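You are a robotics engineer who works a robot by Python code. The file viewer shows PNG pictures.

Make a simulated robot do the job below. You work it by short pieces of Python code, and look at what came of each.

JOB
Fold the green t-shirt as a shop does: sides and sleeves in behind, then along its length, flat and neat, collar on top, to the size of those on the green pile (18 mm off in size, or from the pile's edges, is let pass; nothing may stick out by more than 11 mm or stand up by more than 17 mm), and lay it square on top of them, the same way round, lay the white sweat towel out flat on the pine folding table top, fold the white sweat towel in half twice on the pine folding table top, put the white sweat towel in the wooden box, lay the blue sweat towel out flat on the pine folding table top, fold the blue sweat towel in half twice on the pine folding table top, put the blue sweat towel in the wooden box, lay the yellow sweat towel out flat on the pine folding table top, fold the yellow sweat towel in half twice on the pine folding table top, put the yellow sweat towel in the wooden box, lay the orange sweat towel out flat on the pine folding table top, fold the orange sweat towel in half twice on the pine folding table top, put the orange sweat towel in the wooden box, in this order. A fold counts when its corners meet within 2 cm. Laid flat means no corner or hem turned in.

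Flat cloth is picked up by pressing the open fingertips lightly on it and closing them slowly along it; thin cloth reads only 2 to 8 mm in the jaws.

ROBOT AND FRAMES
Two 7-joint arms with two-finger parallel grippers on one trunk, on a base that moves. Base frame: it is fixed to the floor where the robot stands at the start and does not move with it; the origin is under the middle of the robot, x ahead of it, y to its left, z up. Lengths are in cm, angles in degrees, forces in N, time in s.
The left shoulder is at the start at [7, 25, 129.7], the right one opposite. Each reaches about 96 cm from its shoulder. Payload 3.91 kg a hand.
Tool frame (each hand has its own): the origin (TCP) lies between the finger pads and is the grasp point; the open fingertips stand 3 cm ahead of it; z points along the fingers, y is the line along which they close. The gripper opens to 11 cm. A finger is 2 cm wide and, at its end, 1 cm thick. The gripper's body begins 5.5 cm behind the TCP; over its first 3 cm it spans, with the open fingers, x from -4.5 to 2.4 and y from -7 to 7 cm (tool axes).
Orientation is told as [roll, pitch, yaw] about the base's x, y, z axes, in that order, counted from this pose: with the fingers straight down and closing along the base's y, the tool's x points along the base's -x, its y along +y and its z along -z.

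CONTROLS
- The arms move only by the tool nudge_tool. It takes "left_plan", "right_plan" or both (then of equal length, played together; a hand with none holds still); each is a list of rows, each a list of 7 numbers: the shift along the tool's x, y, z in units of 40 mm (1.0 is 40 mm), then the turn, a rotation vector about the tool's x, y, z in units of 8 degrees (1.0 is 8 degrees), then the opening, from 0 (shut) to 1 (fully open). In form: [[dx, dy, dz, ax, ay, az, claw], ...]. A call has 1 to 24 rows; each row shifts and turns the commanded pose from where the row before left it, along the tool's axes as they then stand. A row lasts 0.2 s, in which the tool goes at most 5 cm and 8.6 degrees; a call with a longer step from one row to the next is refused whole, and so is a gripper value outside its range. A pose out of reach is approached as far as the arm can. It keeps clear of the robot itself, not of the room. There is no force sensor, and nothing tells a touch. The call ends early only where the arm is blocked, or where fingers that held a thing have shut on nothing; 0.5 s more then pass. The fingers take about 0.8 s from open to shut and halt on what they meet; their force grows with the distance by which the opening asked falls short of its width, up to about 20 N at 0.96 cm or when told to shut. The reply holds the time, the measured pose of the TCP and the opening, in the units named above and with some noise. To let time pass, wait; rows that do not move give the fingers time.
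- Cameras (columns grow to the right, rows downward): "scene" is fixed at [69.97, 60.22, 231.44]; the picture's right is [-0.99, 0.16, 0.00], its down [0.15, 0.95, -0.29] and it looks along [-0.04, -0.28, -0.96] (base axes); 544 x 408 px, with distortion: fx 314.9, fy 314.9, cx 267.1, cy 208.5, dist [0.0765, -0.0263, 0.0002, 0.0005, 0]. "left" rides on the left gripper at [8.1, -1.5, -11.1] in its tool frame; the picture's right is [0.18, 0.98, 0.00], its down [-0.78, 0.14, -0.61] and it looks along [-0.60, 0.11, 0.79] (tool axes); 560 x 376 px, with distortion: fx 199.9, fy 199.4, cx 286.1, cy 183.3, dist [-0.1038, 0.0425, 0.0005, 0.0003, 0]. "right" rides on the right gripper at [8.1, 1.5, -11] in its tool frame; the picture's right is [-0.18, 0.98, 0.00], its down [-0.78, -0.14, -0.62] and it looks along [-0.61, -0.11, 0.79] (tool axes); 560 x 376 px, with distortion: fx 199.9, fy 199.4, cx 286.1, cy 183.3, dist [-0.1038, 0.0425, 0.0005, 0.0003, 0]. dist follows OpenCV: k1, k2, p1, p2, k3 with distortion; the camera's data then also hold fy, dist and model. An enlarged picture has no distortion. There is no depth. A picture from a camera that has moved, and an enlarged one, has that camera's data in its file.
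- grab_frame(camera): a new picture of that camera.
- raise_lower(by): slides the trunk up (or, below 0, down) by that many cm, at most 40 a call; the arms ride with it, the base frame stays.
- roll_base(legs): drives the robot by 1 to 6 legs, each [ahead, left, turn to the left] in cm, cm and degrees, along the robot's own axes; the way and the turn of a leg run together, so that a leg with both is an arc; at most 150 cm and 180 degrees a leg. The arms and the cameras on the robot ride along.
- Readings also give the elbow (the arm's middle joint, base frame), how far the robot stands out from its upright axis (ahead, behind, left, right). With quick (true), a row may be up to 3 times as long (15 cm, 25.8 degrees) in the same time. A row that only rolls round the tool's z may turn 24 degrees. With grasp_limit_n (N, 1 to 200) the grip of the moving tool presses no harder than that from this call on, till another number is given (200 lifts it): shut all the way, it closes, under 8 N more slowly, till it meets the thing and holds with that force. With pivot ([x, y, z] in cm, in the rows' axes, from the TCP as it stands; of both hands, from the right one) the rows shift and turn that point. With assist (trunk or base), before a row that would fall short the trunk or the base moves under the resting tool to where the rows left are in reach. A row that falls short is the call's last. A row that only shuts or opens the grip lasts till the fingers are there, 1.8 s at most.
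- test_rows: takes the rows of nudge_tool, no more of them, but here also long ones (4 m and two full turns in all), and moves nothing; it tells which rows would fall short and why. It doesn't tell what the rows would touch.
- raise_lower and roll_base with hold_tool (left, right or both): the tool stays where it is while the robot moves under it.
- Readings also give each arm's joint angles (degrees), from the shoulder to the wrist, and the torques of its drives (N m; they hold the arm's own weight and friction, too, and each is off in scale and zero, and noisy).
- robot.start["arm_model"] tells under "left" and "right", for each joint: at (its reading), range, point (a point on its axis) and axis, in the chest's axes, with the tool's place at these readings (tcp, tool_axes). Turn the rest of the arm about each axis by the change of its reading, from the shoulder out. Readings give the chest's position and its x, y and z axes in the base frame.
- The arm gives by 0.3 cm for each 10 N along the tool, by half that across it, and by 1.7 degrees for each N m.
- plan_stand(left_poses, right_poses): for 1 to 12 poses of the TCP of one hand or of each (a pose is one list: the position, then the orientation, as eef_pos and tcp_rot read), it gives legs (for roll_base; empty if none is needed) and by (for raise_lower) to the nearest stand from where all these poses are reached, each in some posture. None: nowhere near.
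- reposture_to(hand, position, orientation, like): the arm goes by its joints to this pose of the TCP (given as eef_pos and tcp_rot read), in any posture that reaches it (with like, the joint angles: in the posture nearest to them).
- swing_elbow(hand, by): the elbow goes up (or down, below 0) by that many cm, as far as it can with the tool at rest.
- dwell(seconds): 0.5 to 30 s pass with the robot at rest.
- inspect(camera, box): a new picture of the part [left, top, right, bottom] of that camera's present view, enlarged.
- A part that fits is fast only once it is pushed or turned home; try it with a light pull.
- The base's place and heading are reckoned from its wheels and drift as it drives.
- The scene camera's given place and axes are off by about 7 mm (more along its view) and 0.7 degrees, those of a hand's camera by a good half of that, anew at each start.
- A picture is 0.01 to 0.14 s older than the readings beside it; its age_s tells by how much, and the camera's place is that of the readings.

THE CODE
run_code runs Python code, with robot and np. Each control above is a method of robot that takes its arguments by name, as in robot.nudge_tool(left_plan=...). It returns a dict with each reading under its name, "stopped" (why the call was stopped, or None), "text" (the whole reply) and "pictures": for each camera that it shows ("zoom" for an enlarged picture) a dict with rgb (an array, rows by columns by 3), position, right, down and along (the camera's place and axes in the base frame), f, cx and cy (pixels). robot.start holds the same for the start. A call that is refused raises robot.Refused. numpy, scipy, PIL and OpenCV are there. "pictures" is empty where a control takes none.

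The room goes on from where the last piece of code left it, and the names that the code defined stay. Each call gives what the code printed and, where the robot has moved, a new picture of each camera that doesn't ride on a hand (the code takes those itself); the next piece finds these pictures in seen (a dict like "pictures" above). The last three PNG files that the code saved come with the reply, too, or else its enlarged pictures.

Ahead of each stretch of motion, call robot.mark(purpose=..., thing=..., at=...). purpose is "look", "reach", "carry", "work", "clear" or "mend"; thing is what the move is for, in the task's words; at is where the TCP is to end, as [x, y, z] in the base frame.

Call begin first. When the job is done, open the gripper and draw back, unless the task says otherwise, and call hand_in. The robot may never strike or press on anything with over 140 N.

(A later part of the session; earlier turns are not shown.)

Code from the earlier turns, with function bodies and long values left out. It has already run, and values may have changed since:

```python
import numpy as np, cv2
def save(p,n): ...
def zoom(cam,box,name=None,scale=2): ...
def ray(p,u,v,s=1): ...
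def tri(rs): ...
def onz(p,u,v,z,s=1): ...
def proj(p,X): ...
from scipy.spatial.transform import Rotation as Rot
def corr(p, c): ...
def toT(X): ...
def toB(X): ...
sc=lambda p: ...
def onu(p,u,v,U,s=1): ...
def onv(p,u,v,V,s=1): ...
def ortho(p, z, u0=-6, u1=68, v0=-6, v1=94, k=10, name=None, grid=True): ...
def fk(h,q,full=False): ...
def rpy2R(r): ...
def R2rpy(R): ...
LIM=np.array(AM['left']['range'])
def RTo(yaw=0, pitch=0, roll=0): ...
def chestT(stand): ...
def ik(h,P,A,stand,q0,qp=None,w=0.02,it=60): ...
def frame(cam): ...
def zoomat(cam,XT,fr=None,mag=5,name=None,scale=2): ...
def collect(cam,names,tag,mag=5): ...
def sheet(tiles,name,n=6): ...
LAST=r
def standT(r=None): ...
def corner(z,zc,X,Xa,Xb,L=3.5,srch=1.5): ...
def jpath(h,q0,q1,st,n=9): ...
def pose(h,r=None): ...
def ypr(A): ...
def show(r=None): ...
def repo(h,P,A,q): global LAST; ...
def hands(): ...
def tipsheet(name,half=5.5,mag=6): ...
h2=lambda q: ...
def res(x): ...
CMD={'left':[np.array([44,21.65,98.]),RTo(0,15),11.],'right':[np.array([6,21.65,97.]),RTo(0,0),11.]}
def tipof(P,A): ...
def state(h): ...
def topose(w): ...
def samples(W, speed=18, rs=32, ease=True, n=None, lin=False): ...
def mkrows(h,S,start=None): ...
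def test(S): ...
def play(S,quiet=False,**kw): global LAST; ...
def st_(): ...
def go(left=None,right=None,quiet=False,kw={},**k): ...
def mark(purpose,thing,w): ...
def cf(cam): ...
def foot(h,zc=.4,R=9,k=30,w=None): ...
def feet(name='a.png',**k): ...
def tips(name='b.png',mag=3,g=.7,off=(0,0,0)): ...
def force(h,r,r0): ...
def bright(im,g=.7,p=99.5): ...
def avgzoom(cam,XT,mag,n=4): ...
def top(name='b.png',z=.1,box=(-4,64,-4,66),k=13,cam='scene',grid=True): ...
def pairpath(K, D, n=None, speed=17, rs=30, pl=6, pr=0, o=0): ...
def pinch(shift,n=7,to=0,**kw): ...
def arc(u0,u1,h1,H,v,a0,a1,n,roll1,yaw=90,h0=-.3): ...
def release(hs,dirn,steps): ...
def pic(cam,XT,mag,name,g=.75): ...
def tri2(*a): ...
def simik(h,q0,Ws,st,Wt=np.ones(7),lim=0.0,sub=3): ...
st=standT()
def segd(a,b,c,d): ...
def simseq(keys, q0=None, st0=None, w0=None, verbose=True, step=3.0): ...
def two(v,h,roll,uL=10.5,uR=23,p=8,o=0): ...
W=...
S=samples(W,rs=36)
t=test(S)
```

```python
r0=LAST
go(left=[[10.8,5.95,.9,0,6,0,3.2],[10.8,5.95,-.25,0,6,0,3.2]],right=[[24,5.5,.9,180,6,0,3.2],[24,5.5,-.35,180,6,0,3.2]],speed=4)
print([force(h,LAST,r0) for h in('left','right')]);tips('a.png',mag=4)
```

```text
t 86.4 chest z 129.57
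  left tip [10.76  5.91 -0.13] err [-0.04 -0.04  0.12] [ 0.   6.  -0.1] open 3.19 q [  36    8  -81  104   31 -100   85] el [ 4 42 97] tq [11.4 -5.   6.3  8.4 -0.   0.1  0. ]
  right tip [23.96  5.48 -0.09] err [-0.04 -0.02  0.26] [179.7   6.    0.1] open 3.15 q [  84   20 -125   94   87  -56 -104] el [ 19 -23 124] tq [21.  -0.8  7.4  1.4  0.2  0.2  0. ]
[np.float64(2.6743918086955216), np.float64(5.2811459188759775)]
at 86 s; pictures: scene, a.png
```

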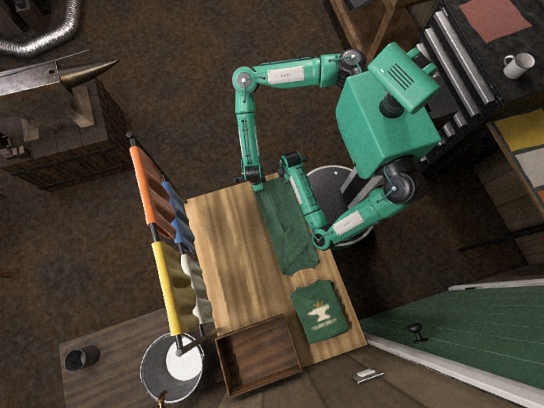

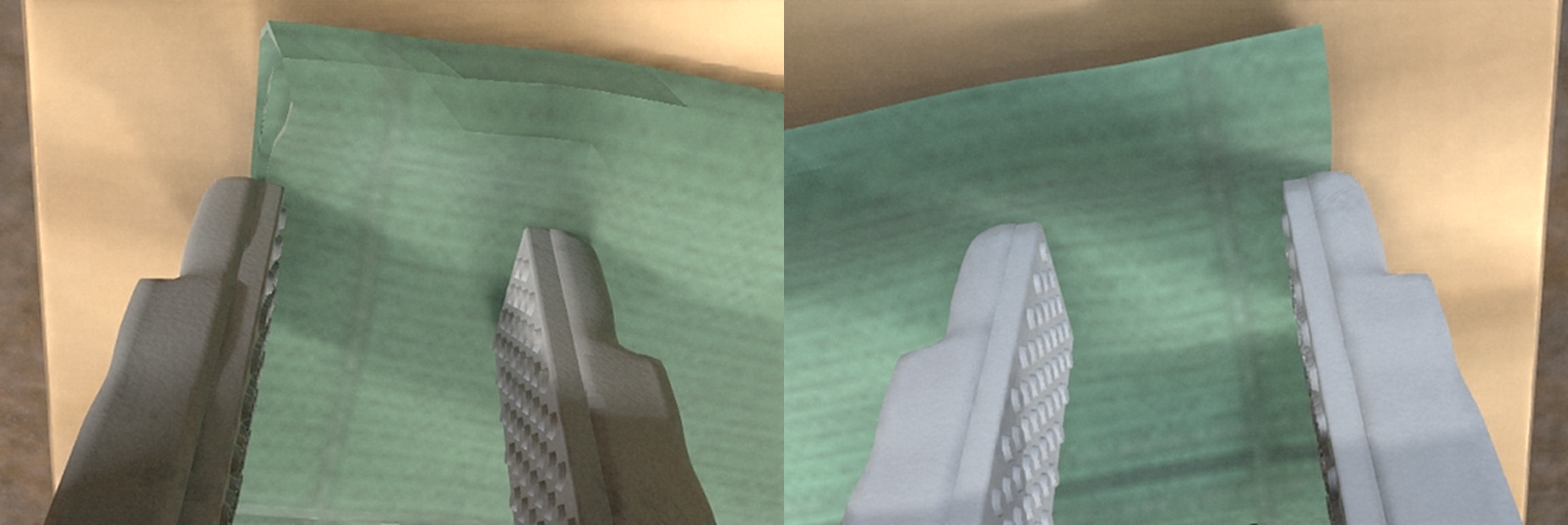

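```python
mark('work','green t-shirt',[10.8,7,-.2,0,6,0])
pinch({'left':[0,1.1,0],'right':[0,1.1,.1]},n=8)
tips('a.png',mag=4)
```

```text
t 88.3 chest z 129.55
  left tip [10.76  7.02 -0.15] err [-0.03 -0.03  0.1 ] [ 0.   5.8 -0.1] open 0.29 q [  36   10  -80  106   32 -100   85] el [ 4 44 98] tq [11.7 -3.8  6.8  8.7 -0.2  0.1 -0. ]
  right tip [23.95  6.45 -0.06] err [-0.04 -0.14  0.19] [179.8   6.3   0.2] open 0.81 q [  84   19 -124   94   87  -56 -104] el [ 19 -23 124] tq [21.1 -0.9  8.   0.8  0.2  0.3  0. ]
at 88 s; pictures: scene, a.png
```

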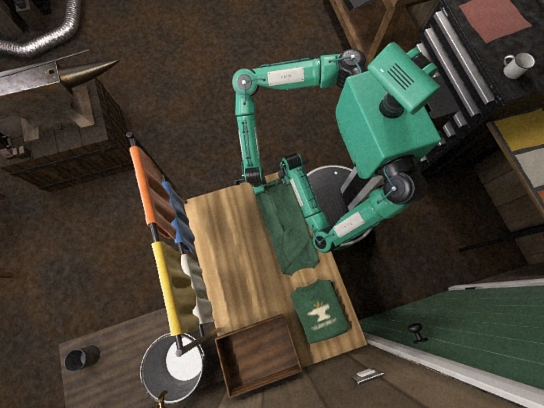

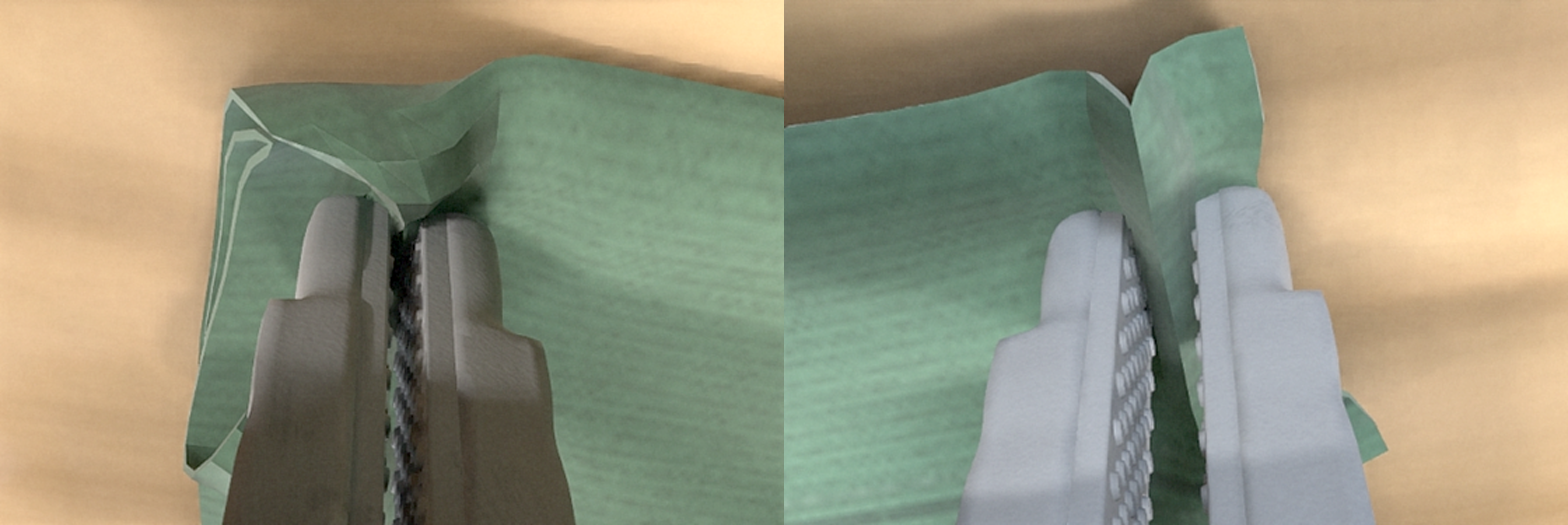

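```python
mark('mend','green t-shirt',[10.8,6.5,-.5,0,6,0])
S={'left':np.array([[10.8,7.05-1.1*s,-.2,0,6,0,3.2*s] for s in np.arange(1,7)/6]+[[10.8,6,.5,0,6,0,3.3],[11,6.5,.9,0,6,0,3.7],[11.2,6.6,.6,0,5,0,3.7],[11.2,6.6,0,0,5,0,3.7],[11.2,6.6,-.45,0,5,0,3.7]])}
play(S);print(force('left',LAST,r0));tips('a.png',mag=4)
```

```text
t 90.9 chest z 129.68
  left tip [11.12  6.6  -0.24] err [-0.08  0.    0.21] [-0.1  5.   0. ] open 3.74 q [ 36   9 -80 104  33 -99  84] el [ 4 43 98] tq [11.6 -3.4  6.4  8.1 -0.1 -0.   0. ]
  right tip [23.97  6.52 -0.05] err [-0.02 -0.07  0.2 ] [179.8   6.3   0.1] open 0.81 q [  84   19 -124   93   87  -56 -104] el [ 19 -23 124] tq [20.6 -0.8  7.9  0.6  0.1  0.3  0. ]
4.0159300118439365
at 91 s; pictures: scene, a.png
```

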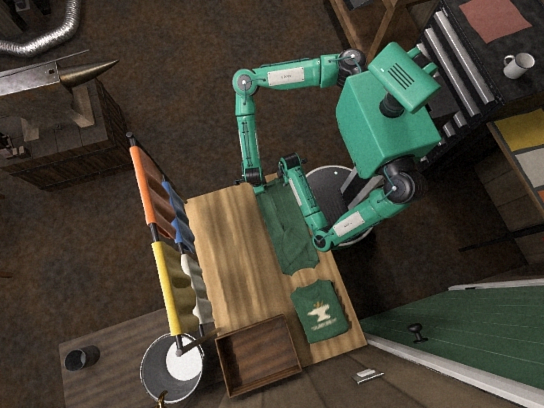

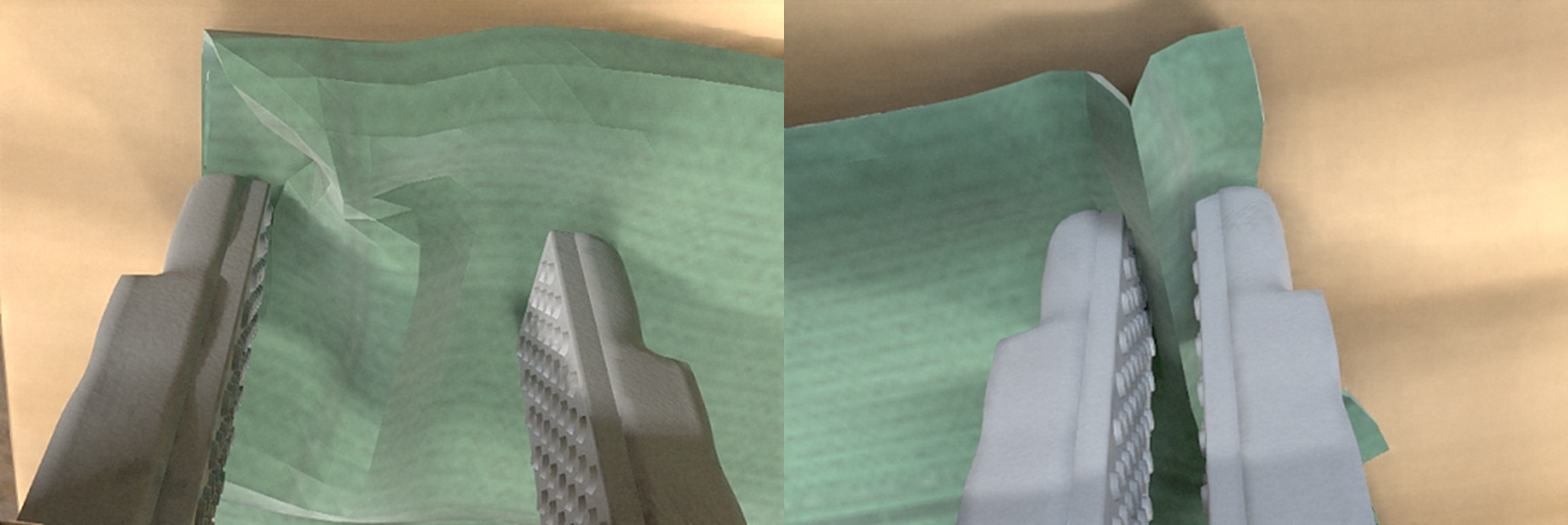

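```python
w=state('left');CMDw=np.array([np.r_[w[0],w[1]+.02,-.6,w[3:]]]);play({'left':CMDw},quiet=True)
pinch({'left':[0,1.0,0]},n=9)
print(force('left',LAST,r0));tips('a.png',mag=4)
```

```text
t 93.4 chest z 129.67
  left tip [11.16  7.48 -0.26] err [-0.03 -0.13  0.34] [ 0.2  4.9 -0.3] open 0.88 q [ 36  11 -80 105  33 -99  84] el [ 4 44 98] tq [10.8 -1.5  6.   6.2 -0.2 -0.3 -0. ]
  right tip [23.97  6.52 -0.04] err [-0.02 -0.07  0.21] [179.8   6.3   0.1] open 0.81 q [  84   19 -124   93   87  -56 -104] el [ 19 -23 124] tq [20.7 -0.8  7.9  0.5  0.1  0.3  0.1]
8.624952195361734
at 94 s; pictures: scene, a.png
```

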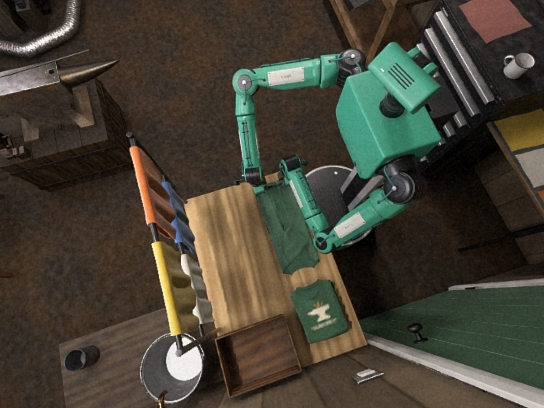

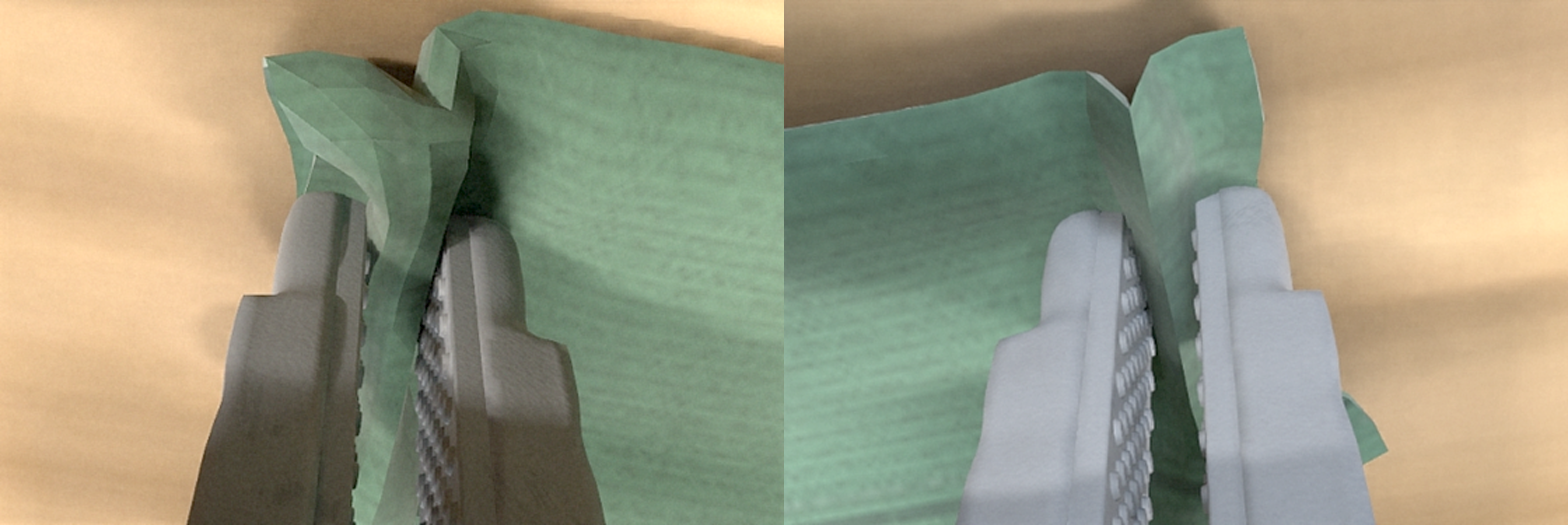

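```python
def lenarc(a0,a1,n):
    a=np.radians(a0+(a1-a0)*(1-np.cos(np.pi*np.arange(1,n+1)/n))/2);f=a/np.pi;S={}
    for h,u0,v0,v1,yaw,p,sg in(('left',11.2,7.6,45.9,0,5,1),('right',24,6.6,46.2,180,6,-1)):
        v=(v0+v1)/2+(v0-v1)/2*np.cos(a);hh=-.2+3.0*f+14.7*np.abs(np.sin(a))**1.15
        S[h]=np.c_[u0-.5*f,v,hh,np.full(n,yaw),np.full(n,p),-sg*27*f,np.zeros(n)]
    return S
S=lenarc(0,90,15);t=test(S);print(t)
if t.startswith('every'):
    mark('work','green t-shirt',[10.7,45.9,2.8,0,5,-27]);play(S);hands();_=top('a.png',box=(0,36,-2,58),k=17)
```

```text
left 15 rows, max step 3.1 1.4
right 15 rows, max step 3.1 1.4
every row is in reach
t 97.5 chest z 129.66
  left tip [10.94 26.8  16.04] err [-0.    0.05  0.04] [  0.2   4.8 -13.5] open 0.79 q [ 40  46 -59 139  58 -93  78] el [  0  66 108] tq [11.5  5.   7.5  5.7 -0.2  0.4  0.1]
  right tip [23.78 26.39 16.04] err [ 0.04 -0.02  0.04] [-180.     6.2   13.2] open 0.79 q [  94  -10 -113   76  104  -82  -98] el [ 20  -3 132] tq [23.3  1.2  9.3 -1.8  0.2 -0.2  0. ]
at 98 s; pictures: scene, left.png, right.png, a.png
```

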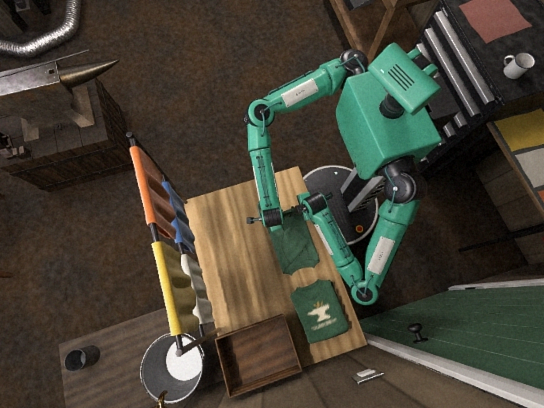

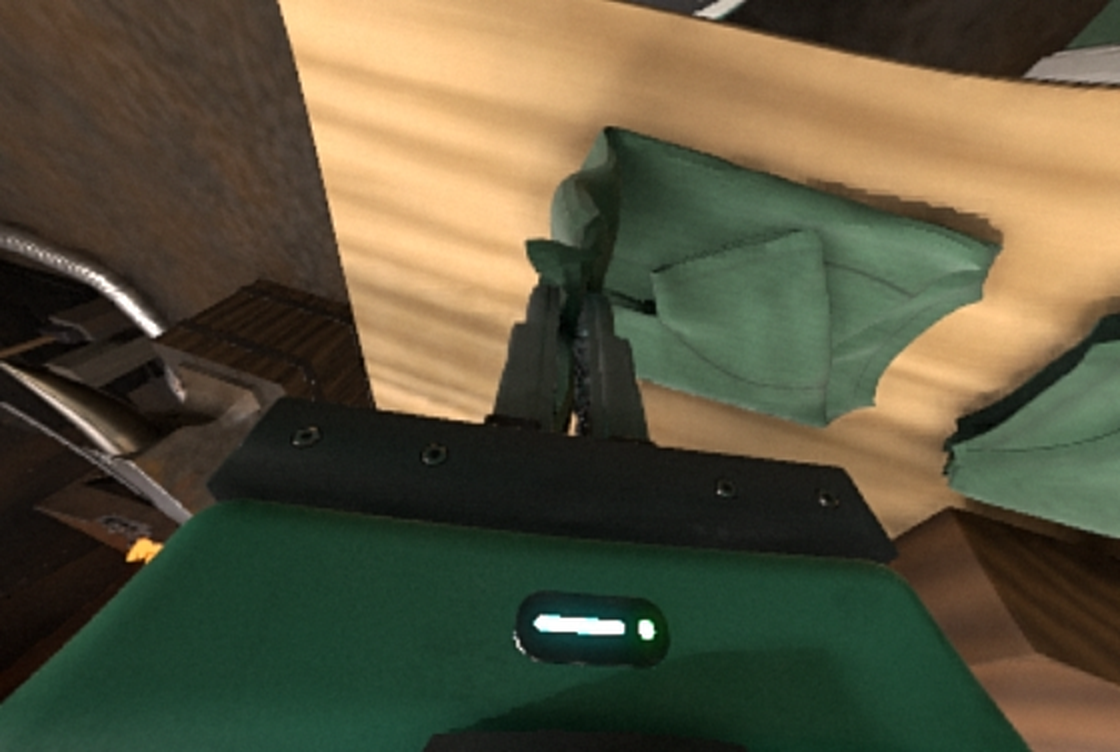

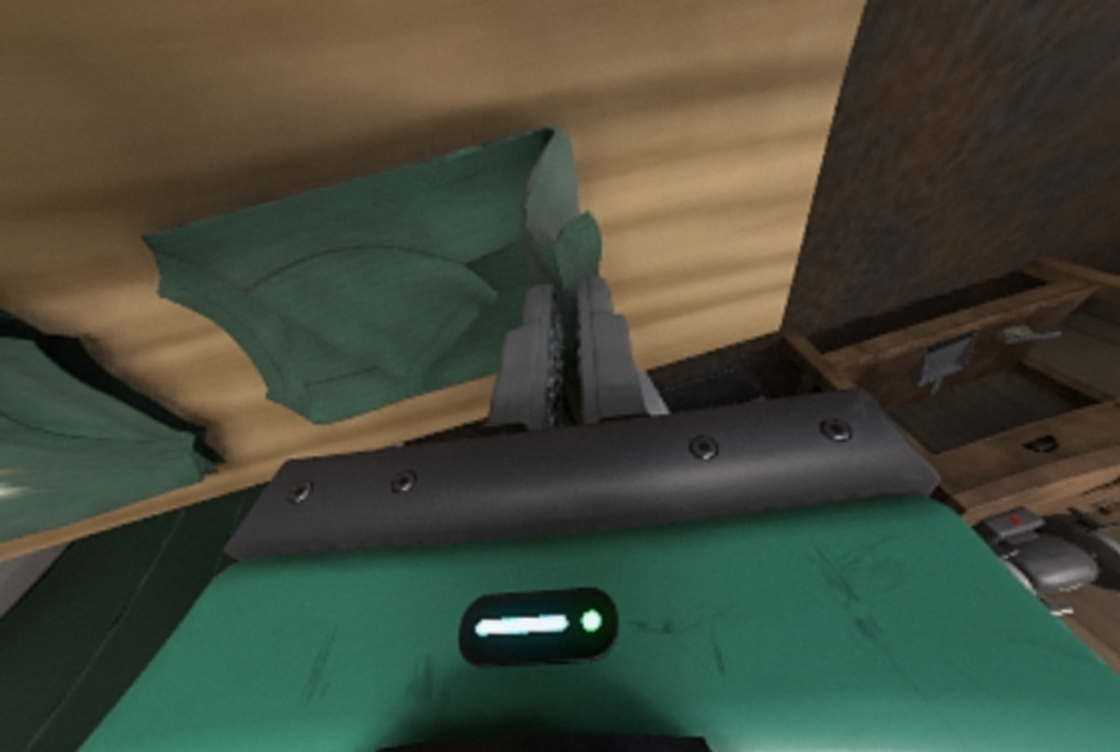

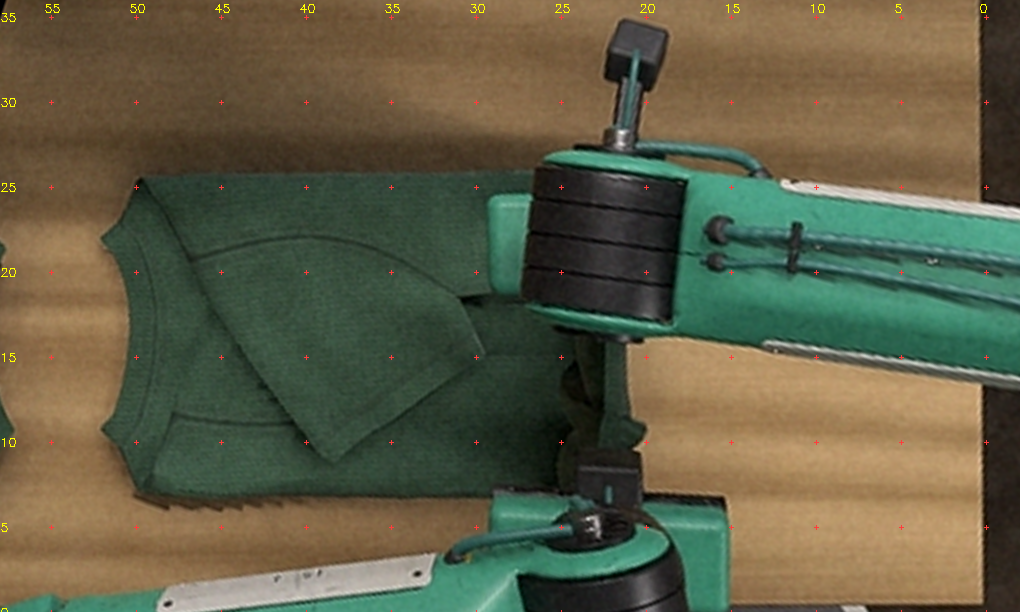

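```python
for B in[(-25,21,22,130),(-24,19,28,130),(-24,17,33,130),(-23,15,35,130)]:
    print(B)
    simseq([('baseB',None,None,B),('end',*two(45.8,2.8,-27,p=6),None),
        ('up',*two(50,6,-22,p=6),None),('over',*two(28,6,30,p=6),None),('grasp',*two(27,.5,40,p=6),None),('hang',*two(45,29,20,p=6),None)])
```

```text
(-25, 21, 22, 130)
baseB    err  0.0 gap  17 Lelv  66 L [ 48  13 -73 121  55 -99  72] [ -3  64 104] R [ 100   25 -122  108  100  -74  -82] [ 31  -1 136]
end      err  0.0 gap  17 Lelv  78 L [ 34  44 -66 113  67 -67  33] [-21  78 106] R [  79  -13 -124   54  105  -86  -94] [ 22  24 122]
up       err  0.0 gap  17 Lelv  80 L [ 38  48 -65 116  68 -71  35] [-22  80 108] R [  81  -15 -120   52  106  -85  -95] [ 22  25 123]
over     err  0.0 gap  16 Lelv  79 L [  65   -8 -110  100   58 -110   94] [  8  53 113] R [  84   45 -125  115   68  -27  -78] [ 29 -14 126]
grasp    err  0.0 gap  16 Lelv  52 L [  60  -15 -117   86   57 -112   93] [  7  48 110] R [  73   48 -123  109   59  -13  -80] [ 27 -16 121]
hang     err  0.0 gap  16 Lelv  74 L [  88   24  -88  129   81 -111   82] [  2  74 129] R [ 105   22 -108  105  103  -55  -79] [ 30   2 139]
(-24, 19, 28, 130)
baseB    err  0.0 gap  17 Lelv  66 L [ 48  11 -74 120  56 -99  68] [ -5  63 104] R [ 101   30 -123  112   99  -72  -77] [ 34   0 136]
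end      err  0.0 gap  17 Lelv  75 L [ 37  40 -67 109  69 -70  28] [-23  75 105] R [  80   -8 -123   58  106  -85  -90] [ 25  24 122]
up       err  0.0 gap  17 Lelv  77 L [ 40  44 -66 112  70 -74  29] [-24  77 108] R [  82   -9 -120   56  107  -84  -90] [ 25  25 124]
over     err  0.0 gap  16 Lelv  76 L [  63   -9 -109  100   54 -112   88] [  5  53 112] R [  84   49 -126  119   57  -27  -67] [ 32 -13 126]
grasp    err  0.0 gap  16 Lelv  52 L [  60  -17 -118   87   54 -112   89] [  5  48 110] R [  69   53 -120  113   42  -15  -64] [ 30 -16 120]
hang     err  0.0 gap  16 Lelv  73 L [  88   21  -88  127   79 -111   77] [ -2  73 129] R [ 108   26 -112  108  102  -52  -73] [ 33   3 141]
(-24, 17, 33, 130)
baseB    err  0.0 gap  17 Lelv  66 L [ 50   9 -75 118  57 -98  63] [ -8  62 105] R [ 102   34 -124  114   99  -72  -74] [ 35   1 136]
end      err  0.0 gap  17 Lelv  72 L [ 39  36 -67 105  71 -72  23] [-25  72 105] R [  81   -4 -123   59  107  -84  -88] [ 26  24 123]
up       err  0.0 gap  17 Lelv  74 L [ 43  39 -66 107  71 -77  24] [-25  74 107] R [  83   -5 -120   57  108  -83  -89] [ 26  26 124]
over     err  0.0 gap  16 Lelv  73 L [  64  -10 -110  100   53 -110   85] [  3  53 113] R [  84   53 -127  120   52  -28  -60] [ 34 -12 126]
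grasp    err  0.0 gap  16 Lelv  52 L [  59  -18 -118   86   51 -112   85] [  3  47 110] R [  67   57 -118  114   33  -16  -55] [ 31 -16 120]
hang     err  0.0 gap  16 Lelv  72 L [  87   19  -87  124   76 -110   70] [ -5  72 128] R [ 110   29 -114  109  102  -51  -71] [ 34   3 142]
(-23, 15, 35, 130)
baseB    err  0.0 gap  17 Lelv  66 L [ 50  11 -75 119  58 -98  61] [ -9  61 105] R [ 102   33 -124  114   99  -71  -72] [ 37   1 136]
end      err  0.0 gap  17 Lelv  70 L [ 40  36 -67 104  73 -73  20] [-26  70 105] R [  80   -4 -123   58  108  -84  -87] [ 27  24 122]
up       err  0.0 gap  17 Lelv  72 L [ 43  39 -66 106  73 -77  21] [-26  72 107] R [  83   -6 -120   56  109  -83  -88] [ 26  25 124]
over     err  0.0 gap  16 Lelv  71 L [  65   -9 -111  102   53 -109   84] [  2  53 113] R [  83   52 -126  121   47  -29  -54] [ 36 -12 126]
grasp    err  0.0 gap  16 Lelv  51 L [  60  -16 -119   89   50 -111   85] [  3  47 110] R [  65   57 -117  115   26  -19  -47] [ 33 -16 119]
hang     err  0.0 gap  16 Lelv  71 L [  87   21  -87  124   75 -110   67] [ -7  71 128] R [ 111   28 -115  109  101  -50  -68] [ 35   4 142]
at 98 s; pictures: none, as the robot has not moved
```

```python
def drive(u,v,hd,hold=None):
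    global LAST
    s=standT();d=np.array([u-s[0],v-s[1]]);dh=hd-s[2];a=np.radians(s[2]+dh/2)
    k=1 if abs(dh)<1 else np.radians(dh/2)/np.sin(np.radians(dh/2))
    leg=[float(k*(d[0]*np.cos(a)+d[1]*np.sin(a))),float(k*(-d[0]*np.sin(a)+d[1]*np.cos(a))),float(dh)]
    LAST=robot.roll_base(legs=[leg],**({'hold_tool':hold} if hold else {}))
    print('stopped',LAST['stopped'],np.round(standT(),1));st_()
    for h in CMD: CMD[h]=[*pose(h),CMD[h][2]]
drive(-24.3,17.8,31,'both')
print(LAST['text'][:300])
hands();_=top('a.png',box=(0,36,-2,58),k=17)
```

```text
stopped None [-24.7  17.8  31.  129.6]
t 103.2 chest z 129.63
  left tip [10.74 26.66 16.  ] err [-0.21 -0.09  0.  ] [  0.2   4.9 -13.6] open 0.79 q [ 50   9 -74 118  57 -99  65] el [ -7  62 104] tq [14.7 -4.6  9.   6.   0.   0.5 -0. ]
  right tip [23.65 26.32 16.05] err [-0.1  -0.07  0.05] [-179.7    6.2   13.6] open 0.79 q [ 103   33 -124  113  100  -72  -77] el [ 34   0 136] tq [20.6 -1.8  8.9 -0.4  0.2 -0.2 -0. ]
t: 103.2
left_eef_pos: [48.42, 24.41, 99.48]
left_tcp_rot: [-13.6, -4.9, 8.3]
left_opening: 0.79
left_joint angles: [49.5, 8.8, -74.2, 118.2, 57.0, -99.2, 65.2]
left_joint torques: [14.73, -4.64, 8.95, 5.96, 0.02, 0.46, -0.03]
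left_elbow: [25.79, 56.4, 104.2]
right_eef_pos: [61.8, 25.97, 99.52]
righ
at 103 s; pictures: scene, left.png, right.png, a.png
```

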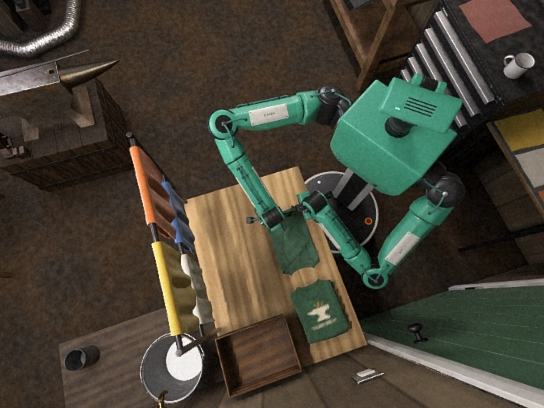

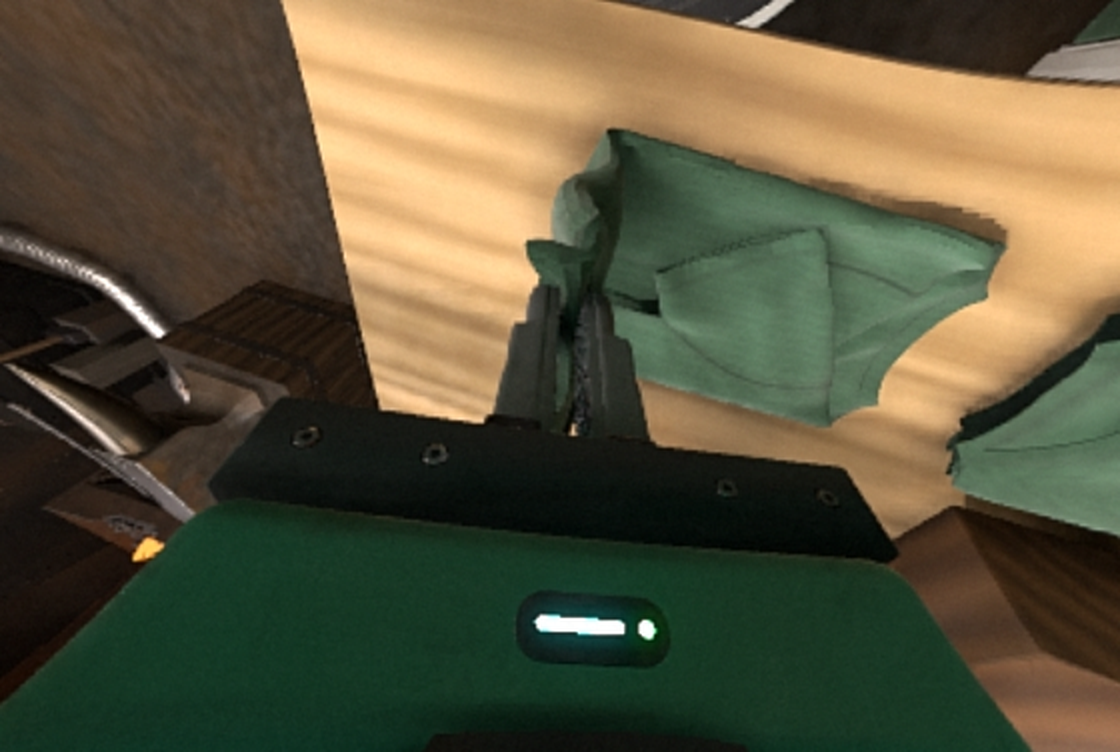

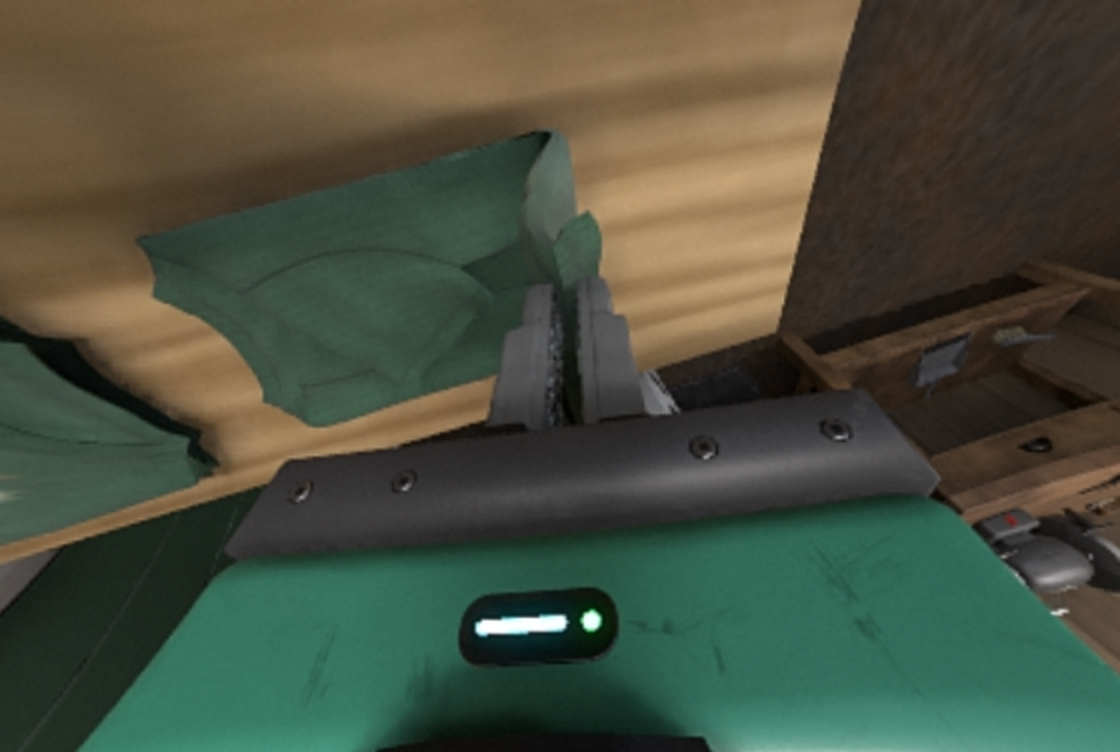

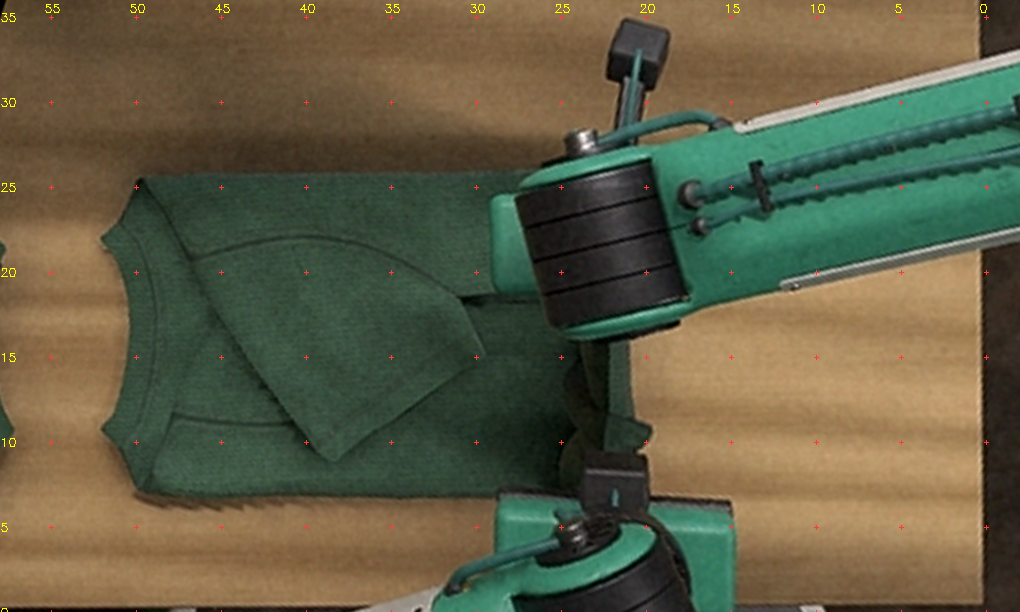

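```python
S=lenarc(90,180,15)
f=(1-np.cos(np.pi*np.arange(1,16)/15))/2
S['left'][:,1]-=.7*f;S['right'][:,1]-=.7*f;S['left'][:,5]-=6*f;S['right'][:,5]+=6*f
for h in S:S[h][:,2]-=.4*f
t=test(S);print(t)
if t.startswith('every'):
    play(S);hands();_=top('a.png',box=(0,36,-2,58),k=17)
```

```text
left 15 rows, max step 2.9 2.0
right 15 rows, max step 3.0 2.0
every row is in reach
t 106.8 chest z 129.58
  left tip [10.62 45.32  2.38] err [-0.09  0.12 -0.03] [  0.    5.3 -33.1] open 0.77 q [ 35  35 -62 103  75 -73  20] el [-25  72 103] tq [13.4  2.9  8.7  8.   0.4  0.4  0.1]
  right tip [23.43 45.69  2.37] err [-0.07  0.19 -0.03] [-180.     5.9   33.1] open 0.75 q [  78   -7 -122   52  105  -92  -92] el [ 24  25 120] tq [25.  -2.1  7.2 -1.9  0.3 -0.6 -0. ]
at 107 s; pictures: scene, left.png, right.png, a.png
```

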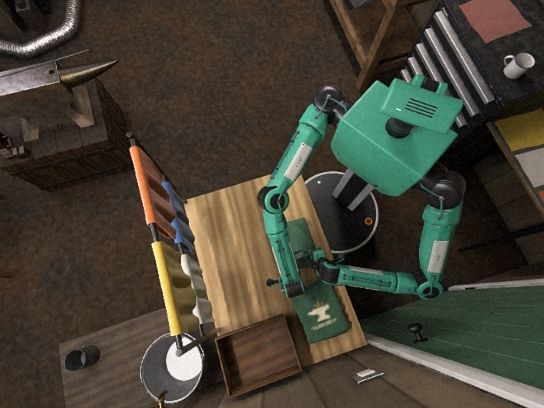

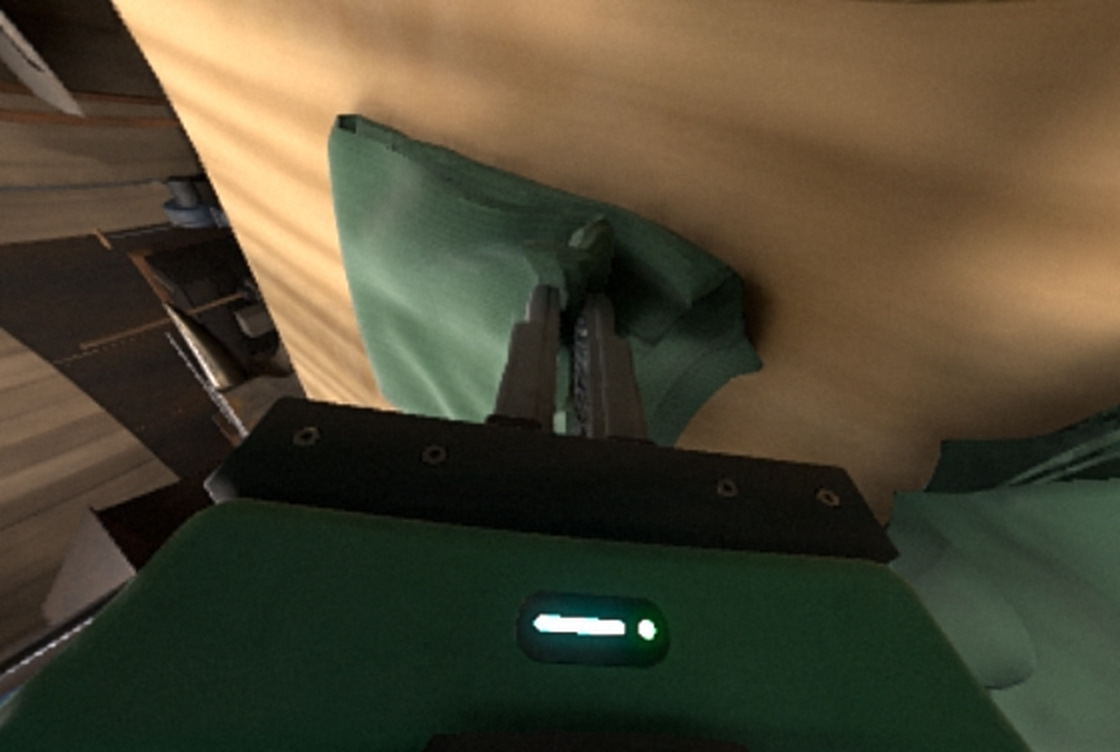

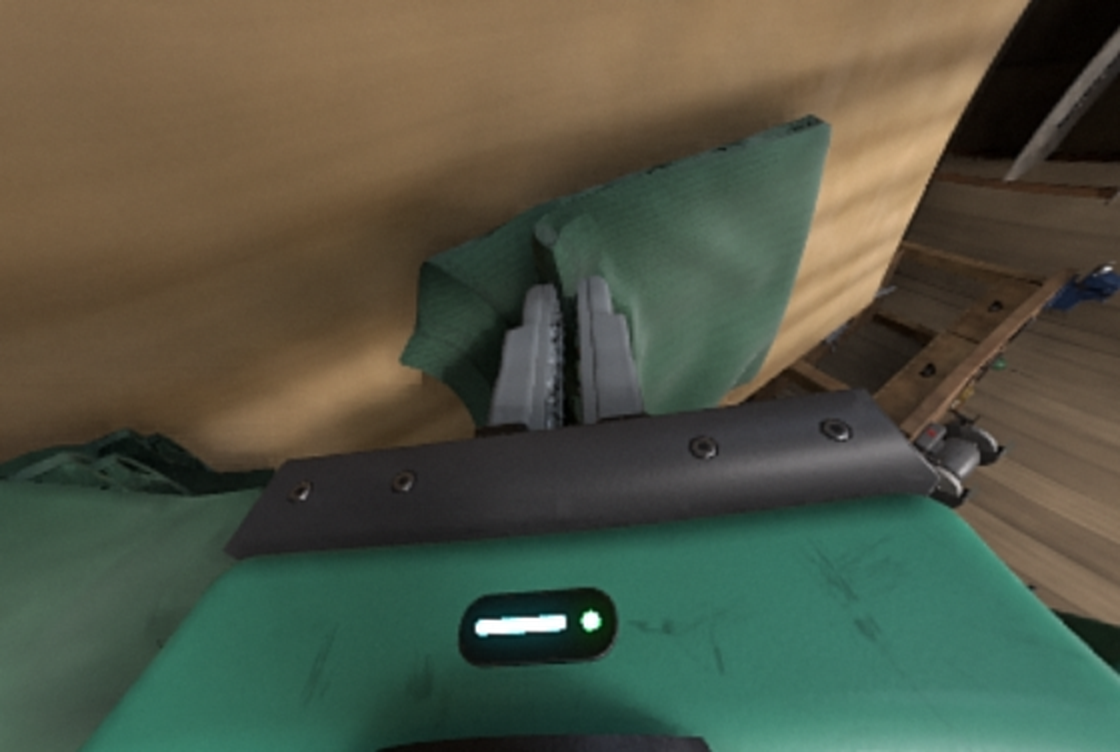

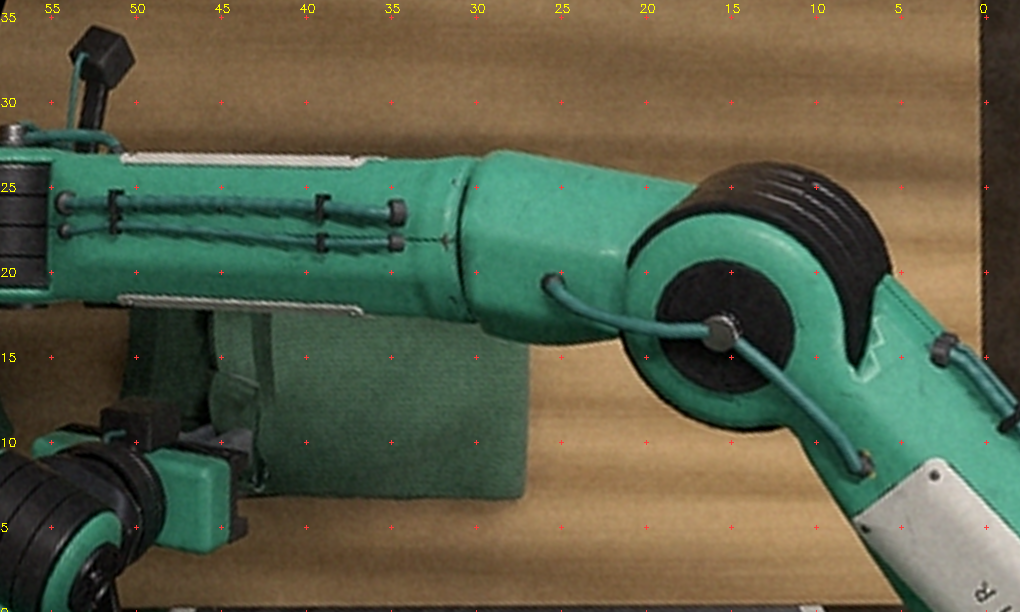

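```python
S={}
for h,sg in(('left',-1),('right',1)):
    w=state(h)
    S[h]=np.array([[w[0],w[1]+a,hh,w[3],w[4],sg*r,o] for a,hh,r,o in[(.05,2.45,33,1.2),(.15,2.5,32,1.8),(.4,2.5,29,1.8),(1,2.4,24,1.8),(1.9,2.3,19,1.8),(2.9,2.15,14,1.8),(3.9,2.0,11,1.8),(4.9,1.9,10,1.8),(5.9,1.9,10,1.8),(6.7,2.4,10,1.8),(7.1,3.8,9,2),(6.8,5.5,7,2.2),(6,6.5,5,2.4)]])
mark('clear','green t-shirt',S['left'][-1]);play(S);hands()
```

```text
t 110.4 chest z 129.68
  left tip [10.62 51.3   6.39] err [-0.08  0.1  -0.11] [-0.1  5.  -5.1] open 2.38 q [ 45  36 -69 113  55 -89  37] el [-22  74 106] tq [14.8  3.6  9.8  6.7  0.   0.3  0. ]
  right tip [23.36 51.64  6.45] err [-0.13  0.14 -0.05] [179.8   6.1   5.1] open 2.35 q [  84    4 -114   71  100  -69  -84] el [ 29  20 125] tq [25.3 -1.   9.1 -1.7  0.2 -0.1  0. ]
at 110 s; pictures: scene, left.png, right.png
```

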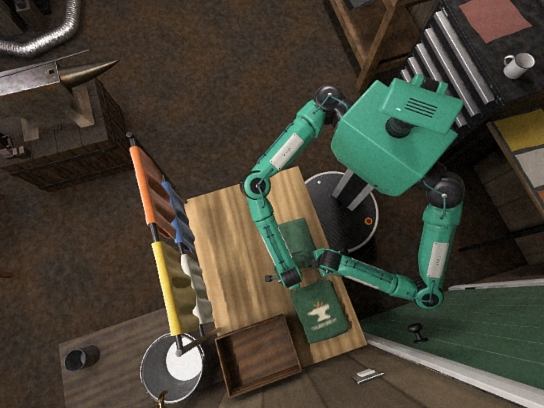

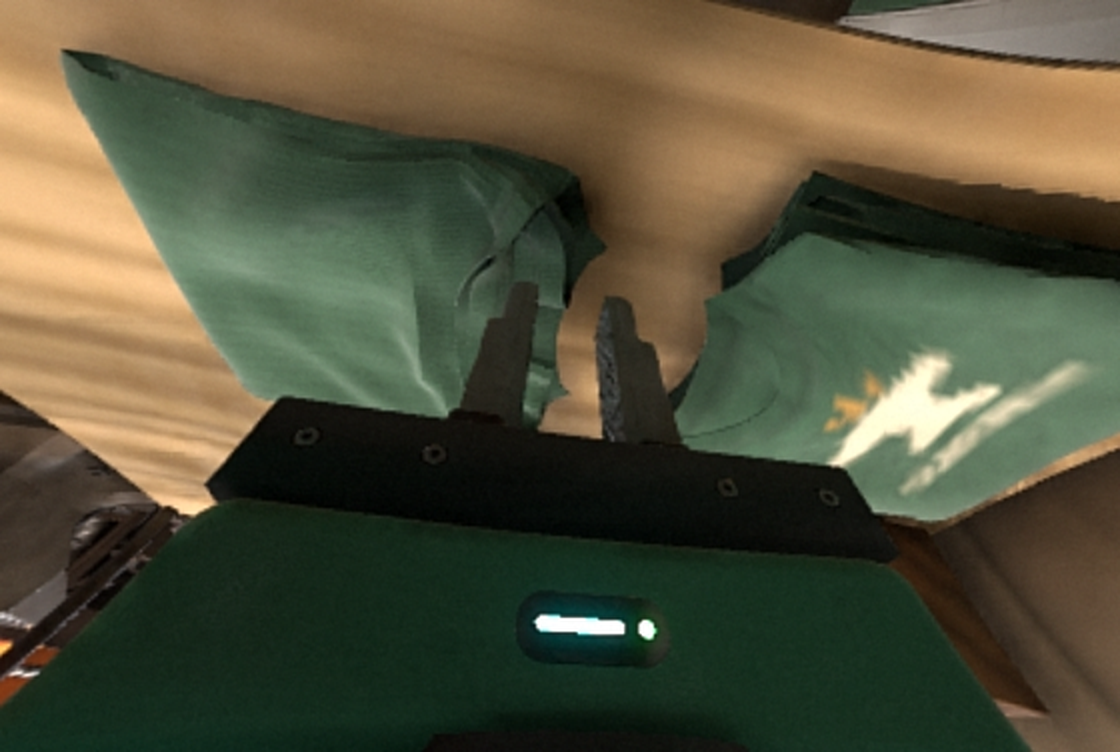

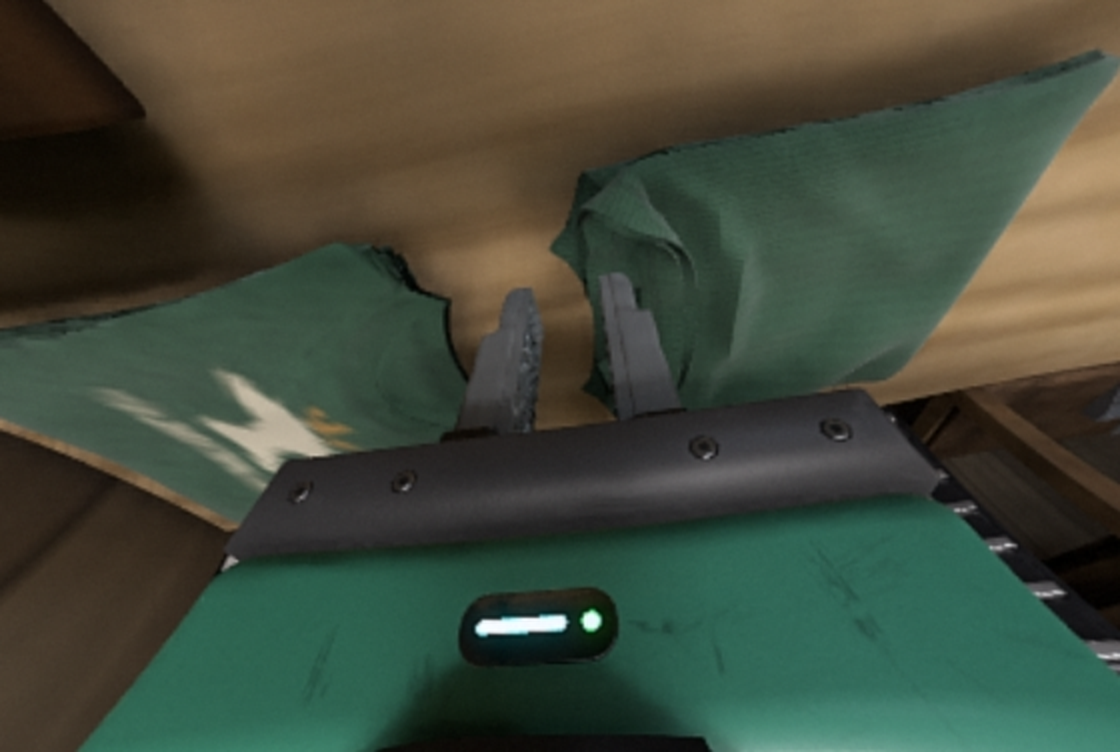

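```python
za=pic('left',[12,47,1.8],2.8,'a.png',.65);zb=pic('right',[22,47,1.8],2.8,'b.png',.65);zc=pic('scene',[16,44,1.5],6,'c.png')
PL1=dict(left=avgzoom('left',[14,66,3],1.6),right=avgzoom('right',[18,66,3],1.6))
```

```text
at 110 s; pictures: a.png, b.png, c.png
```

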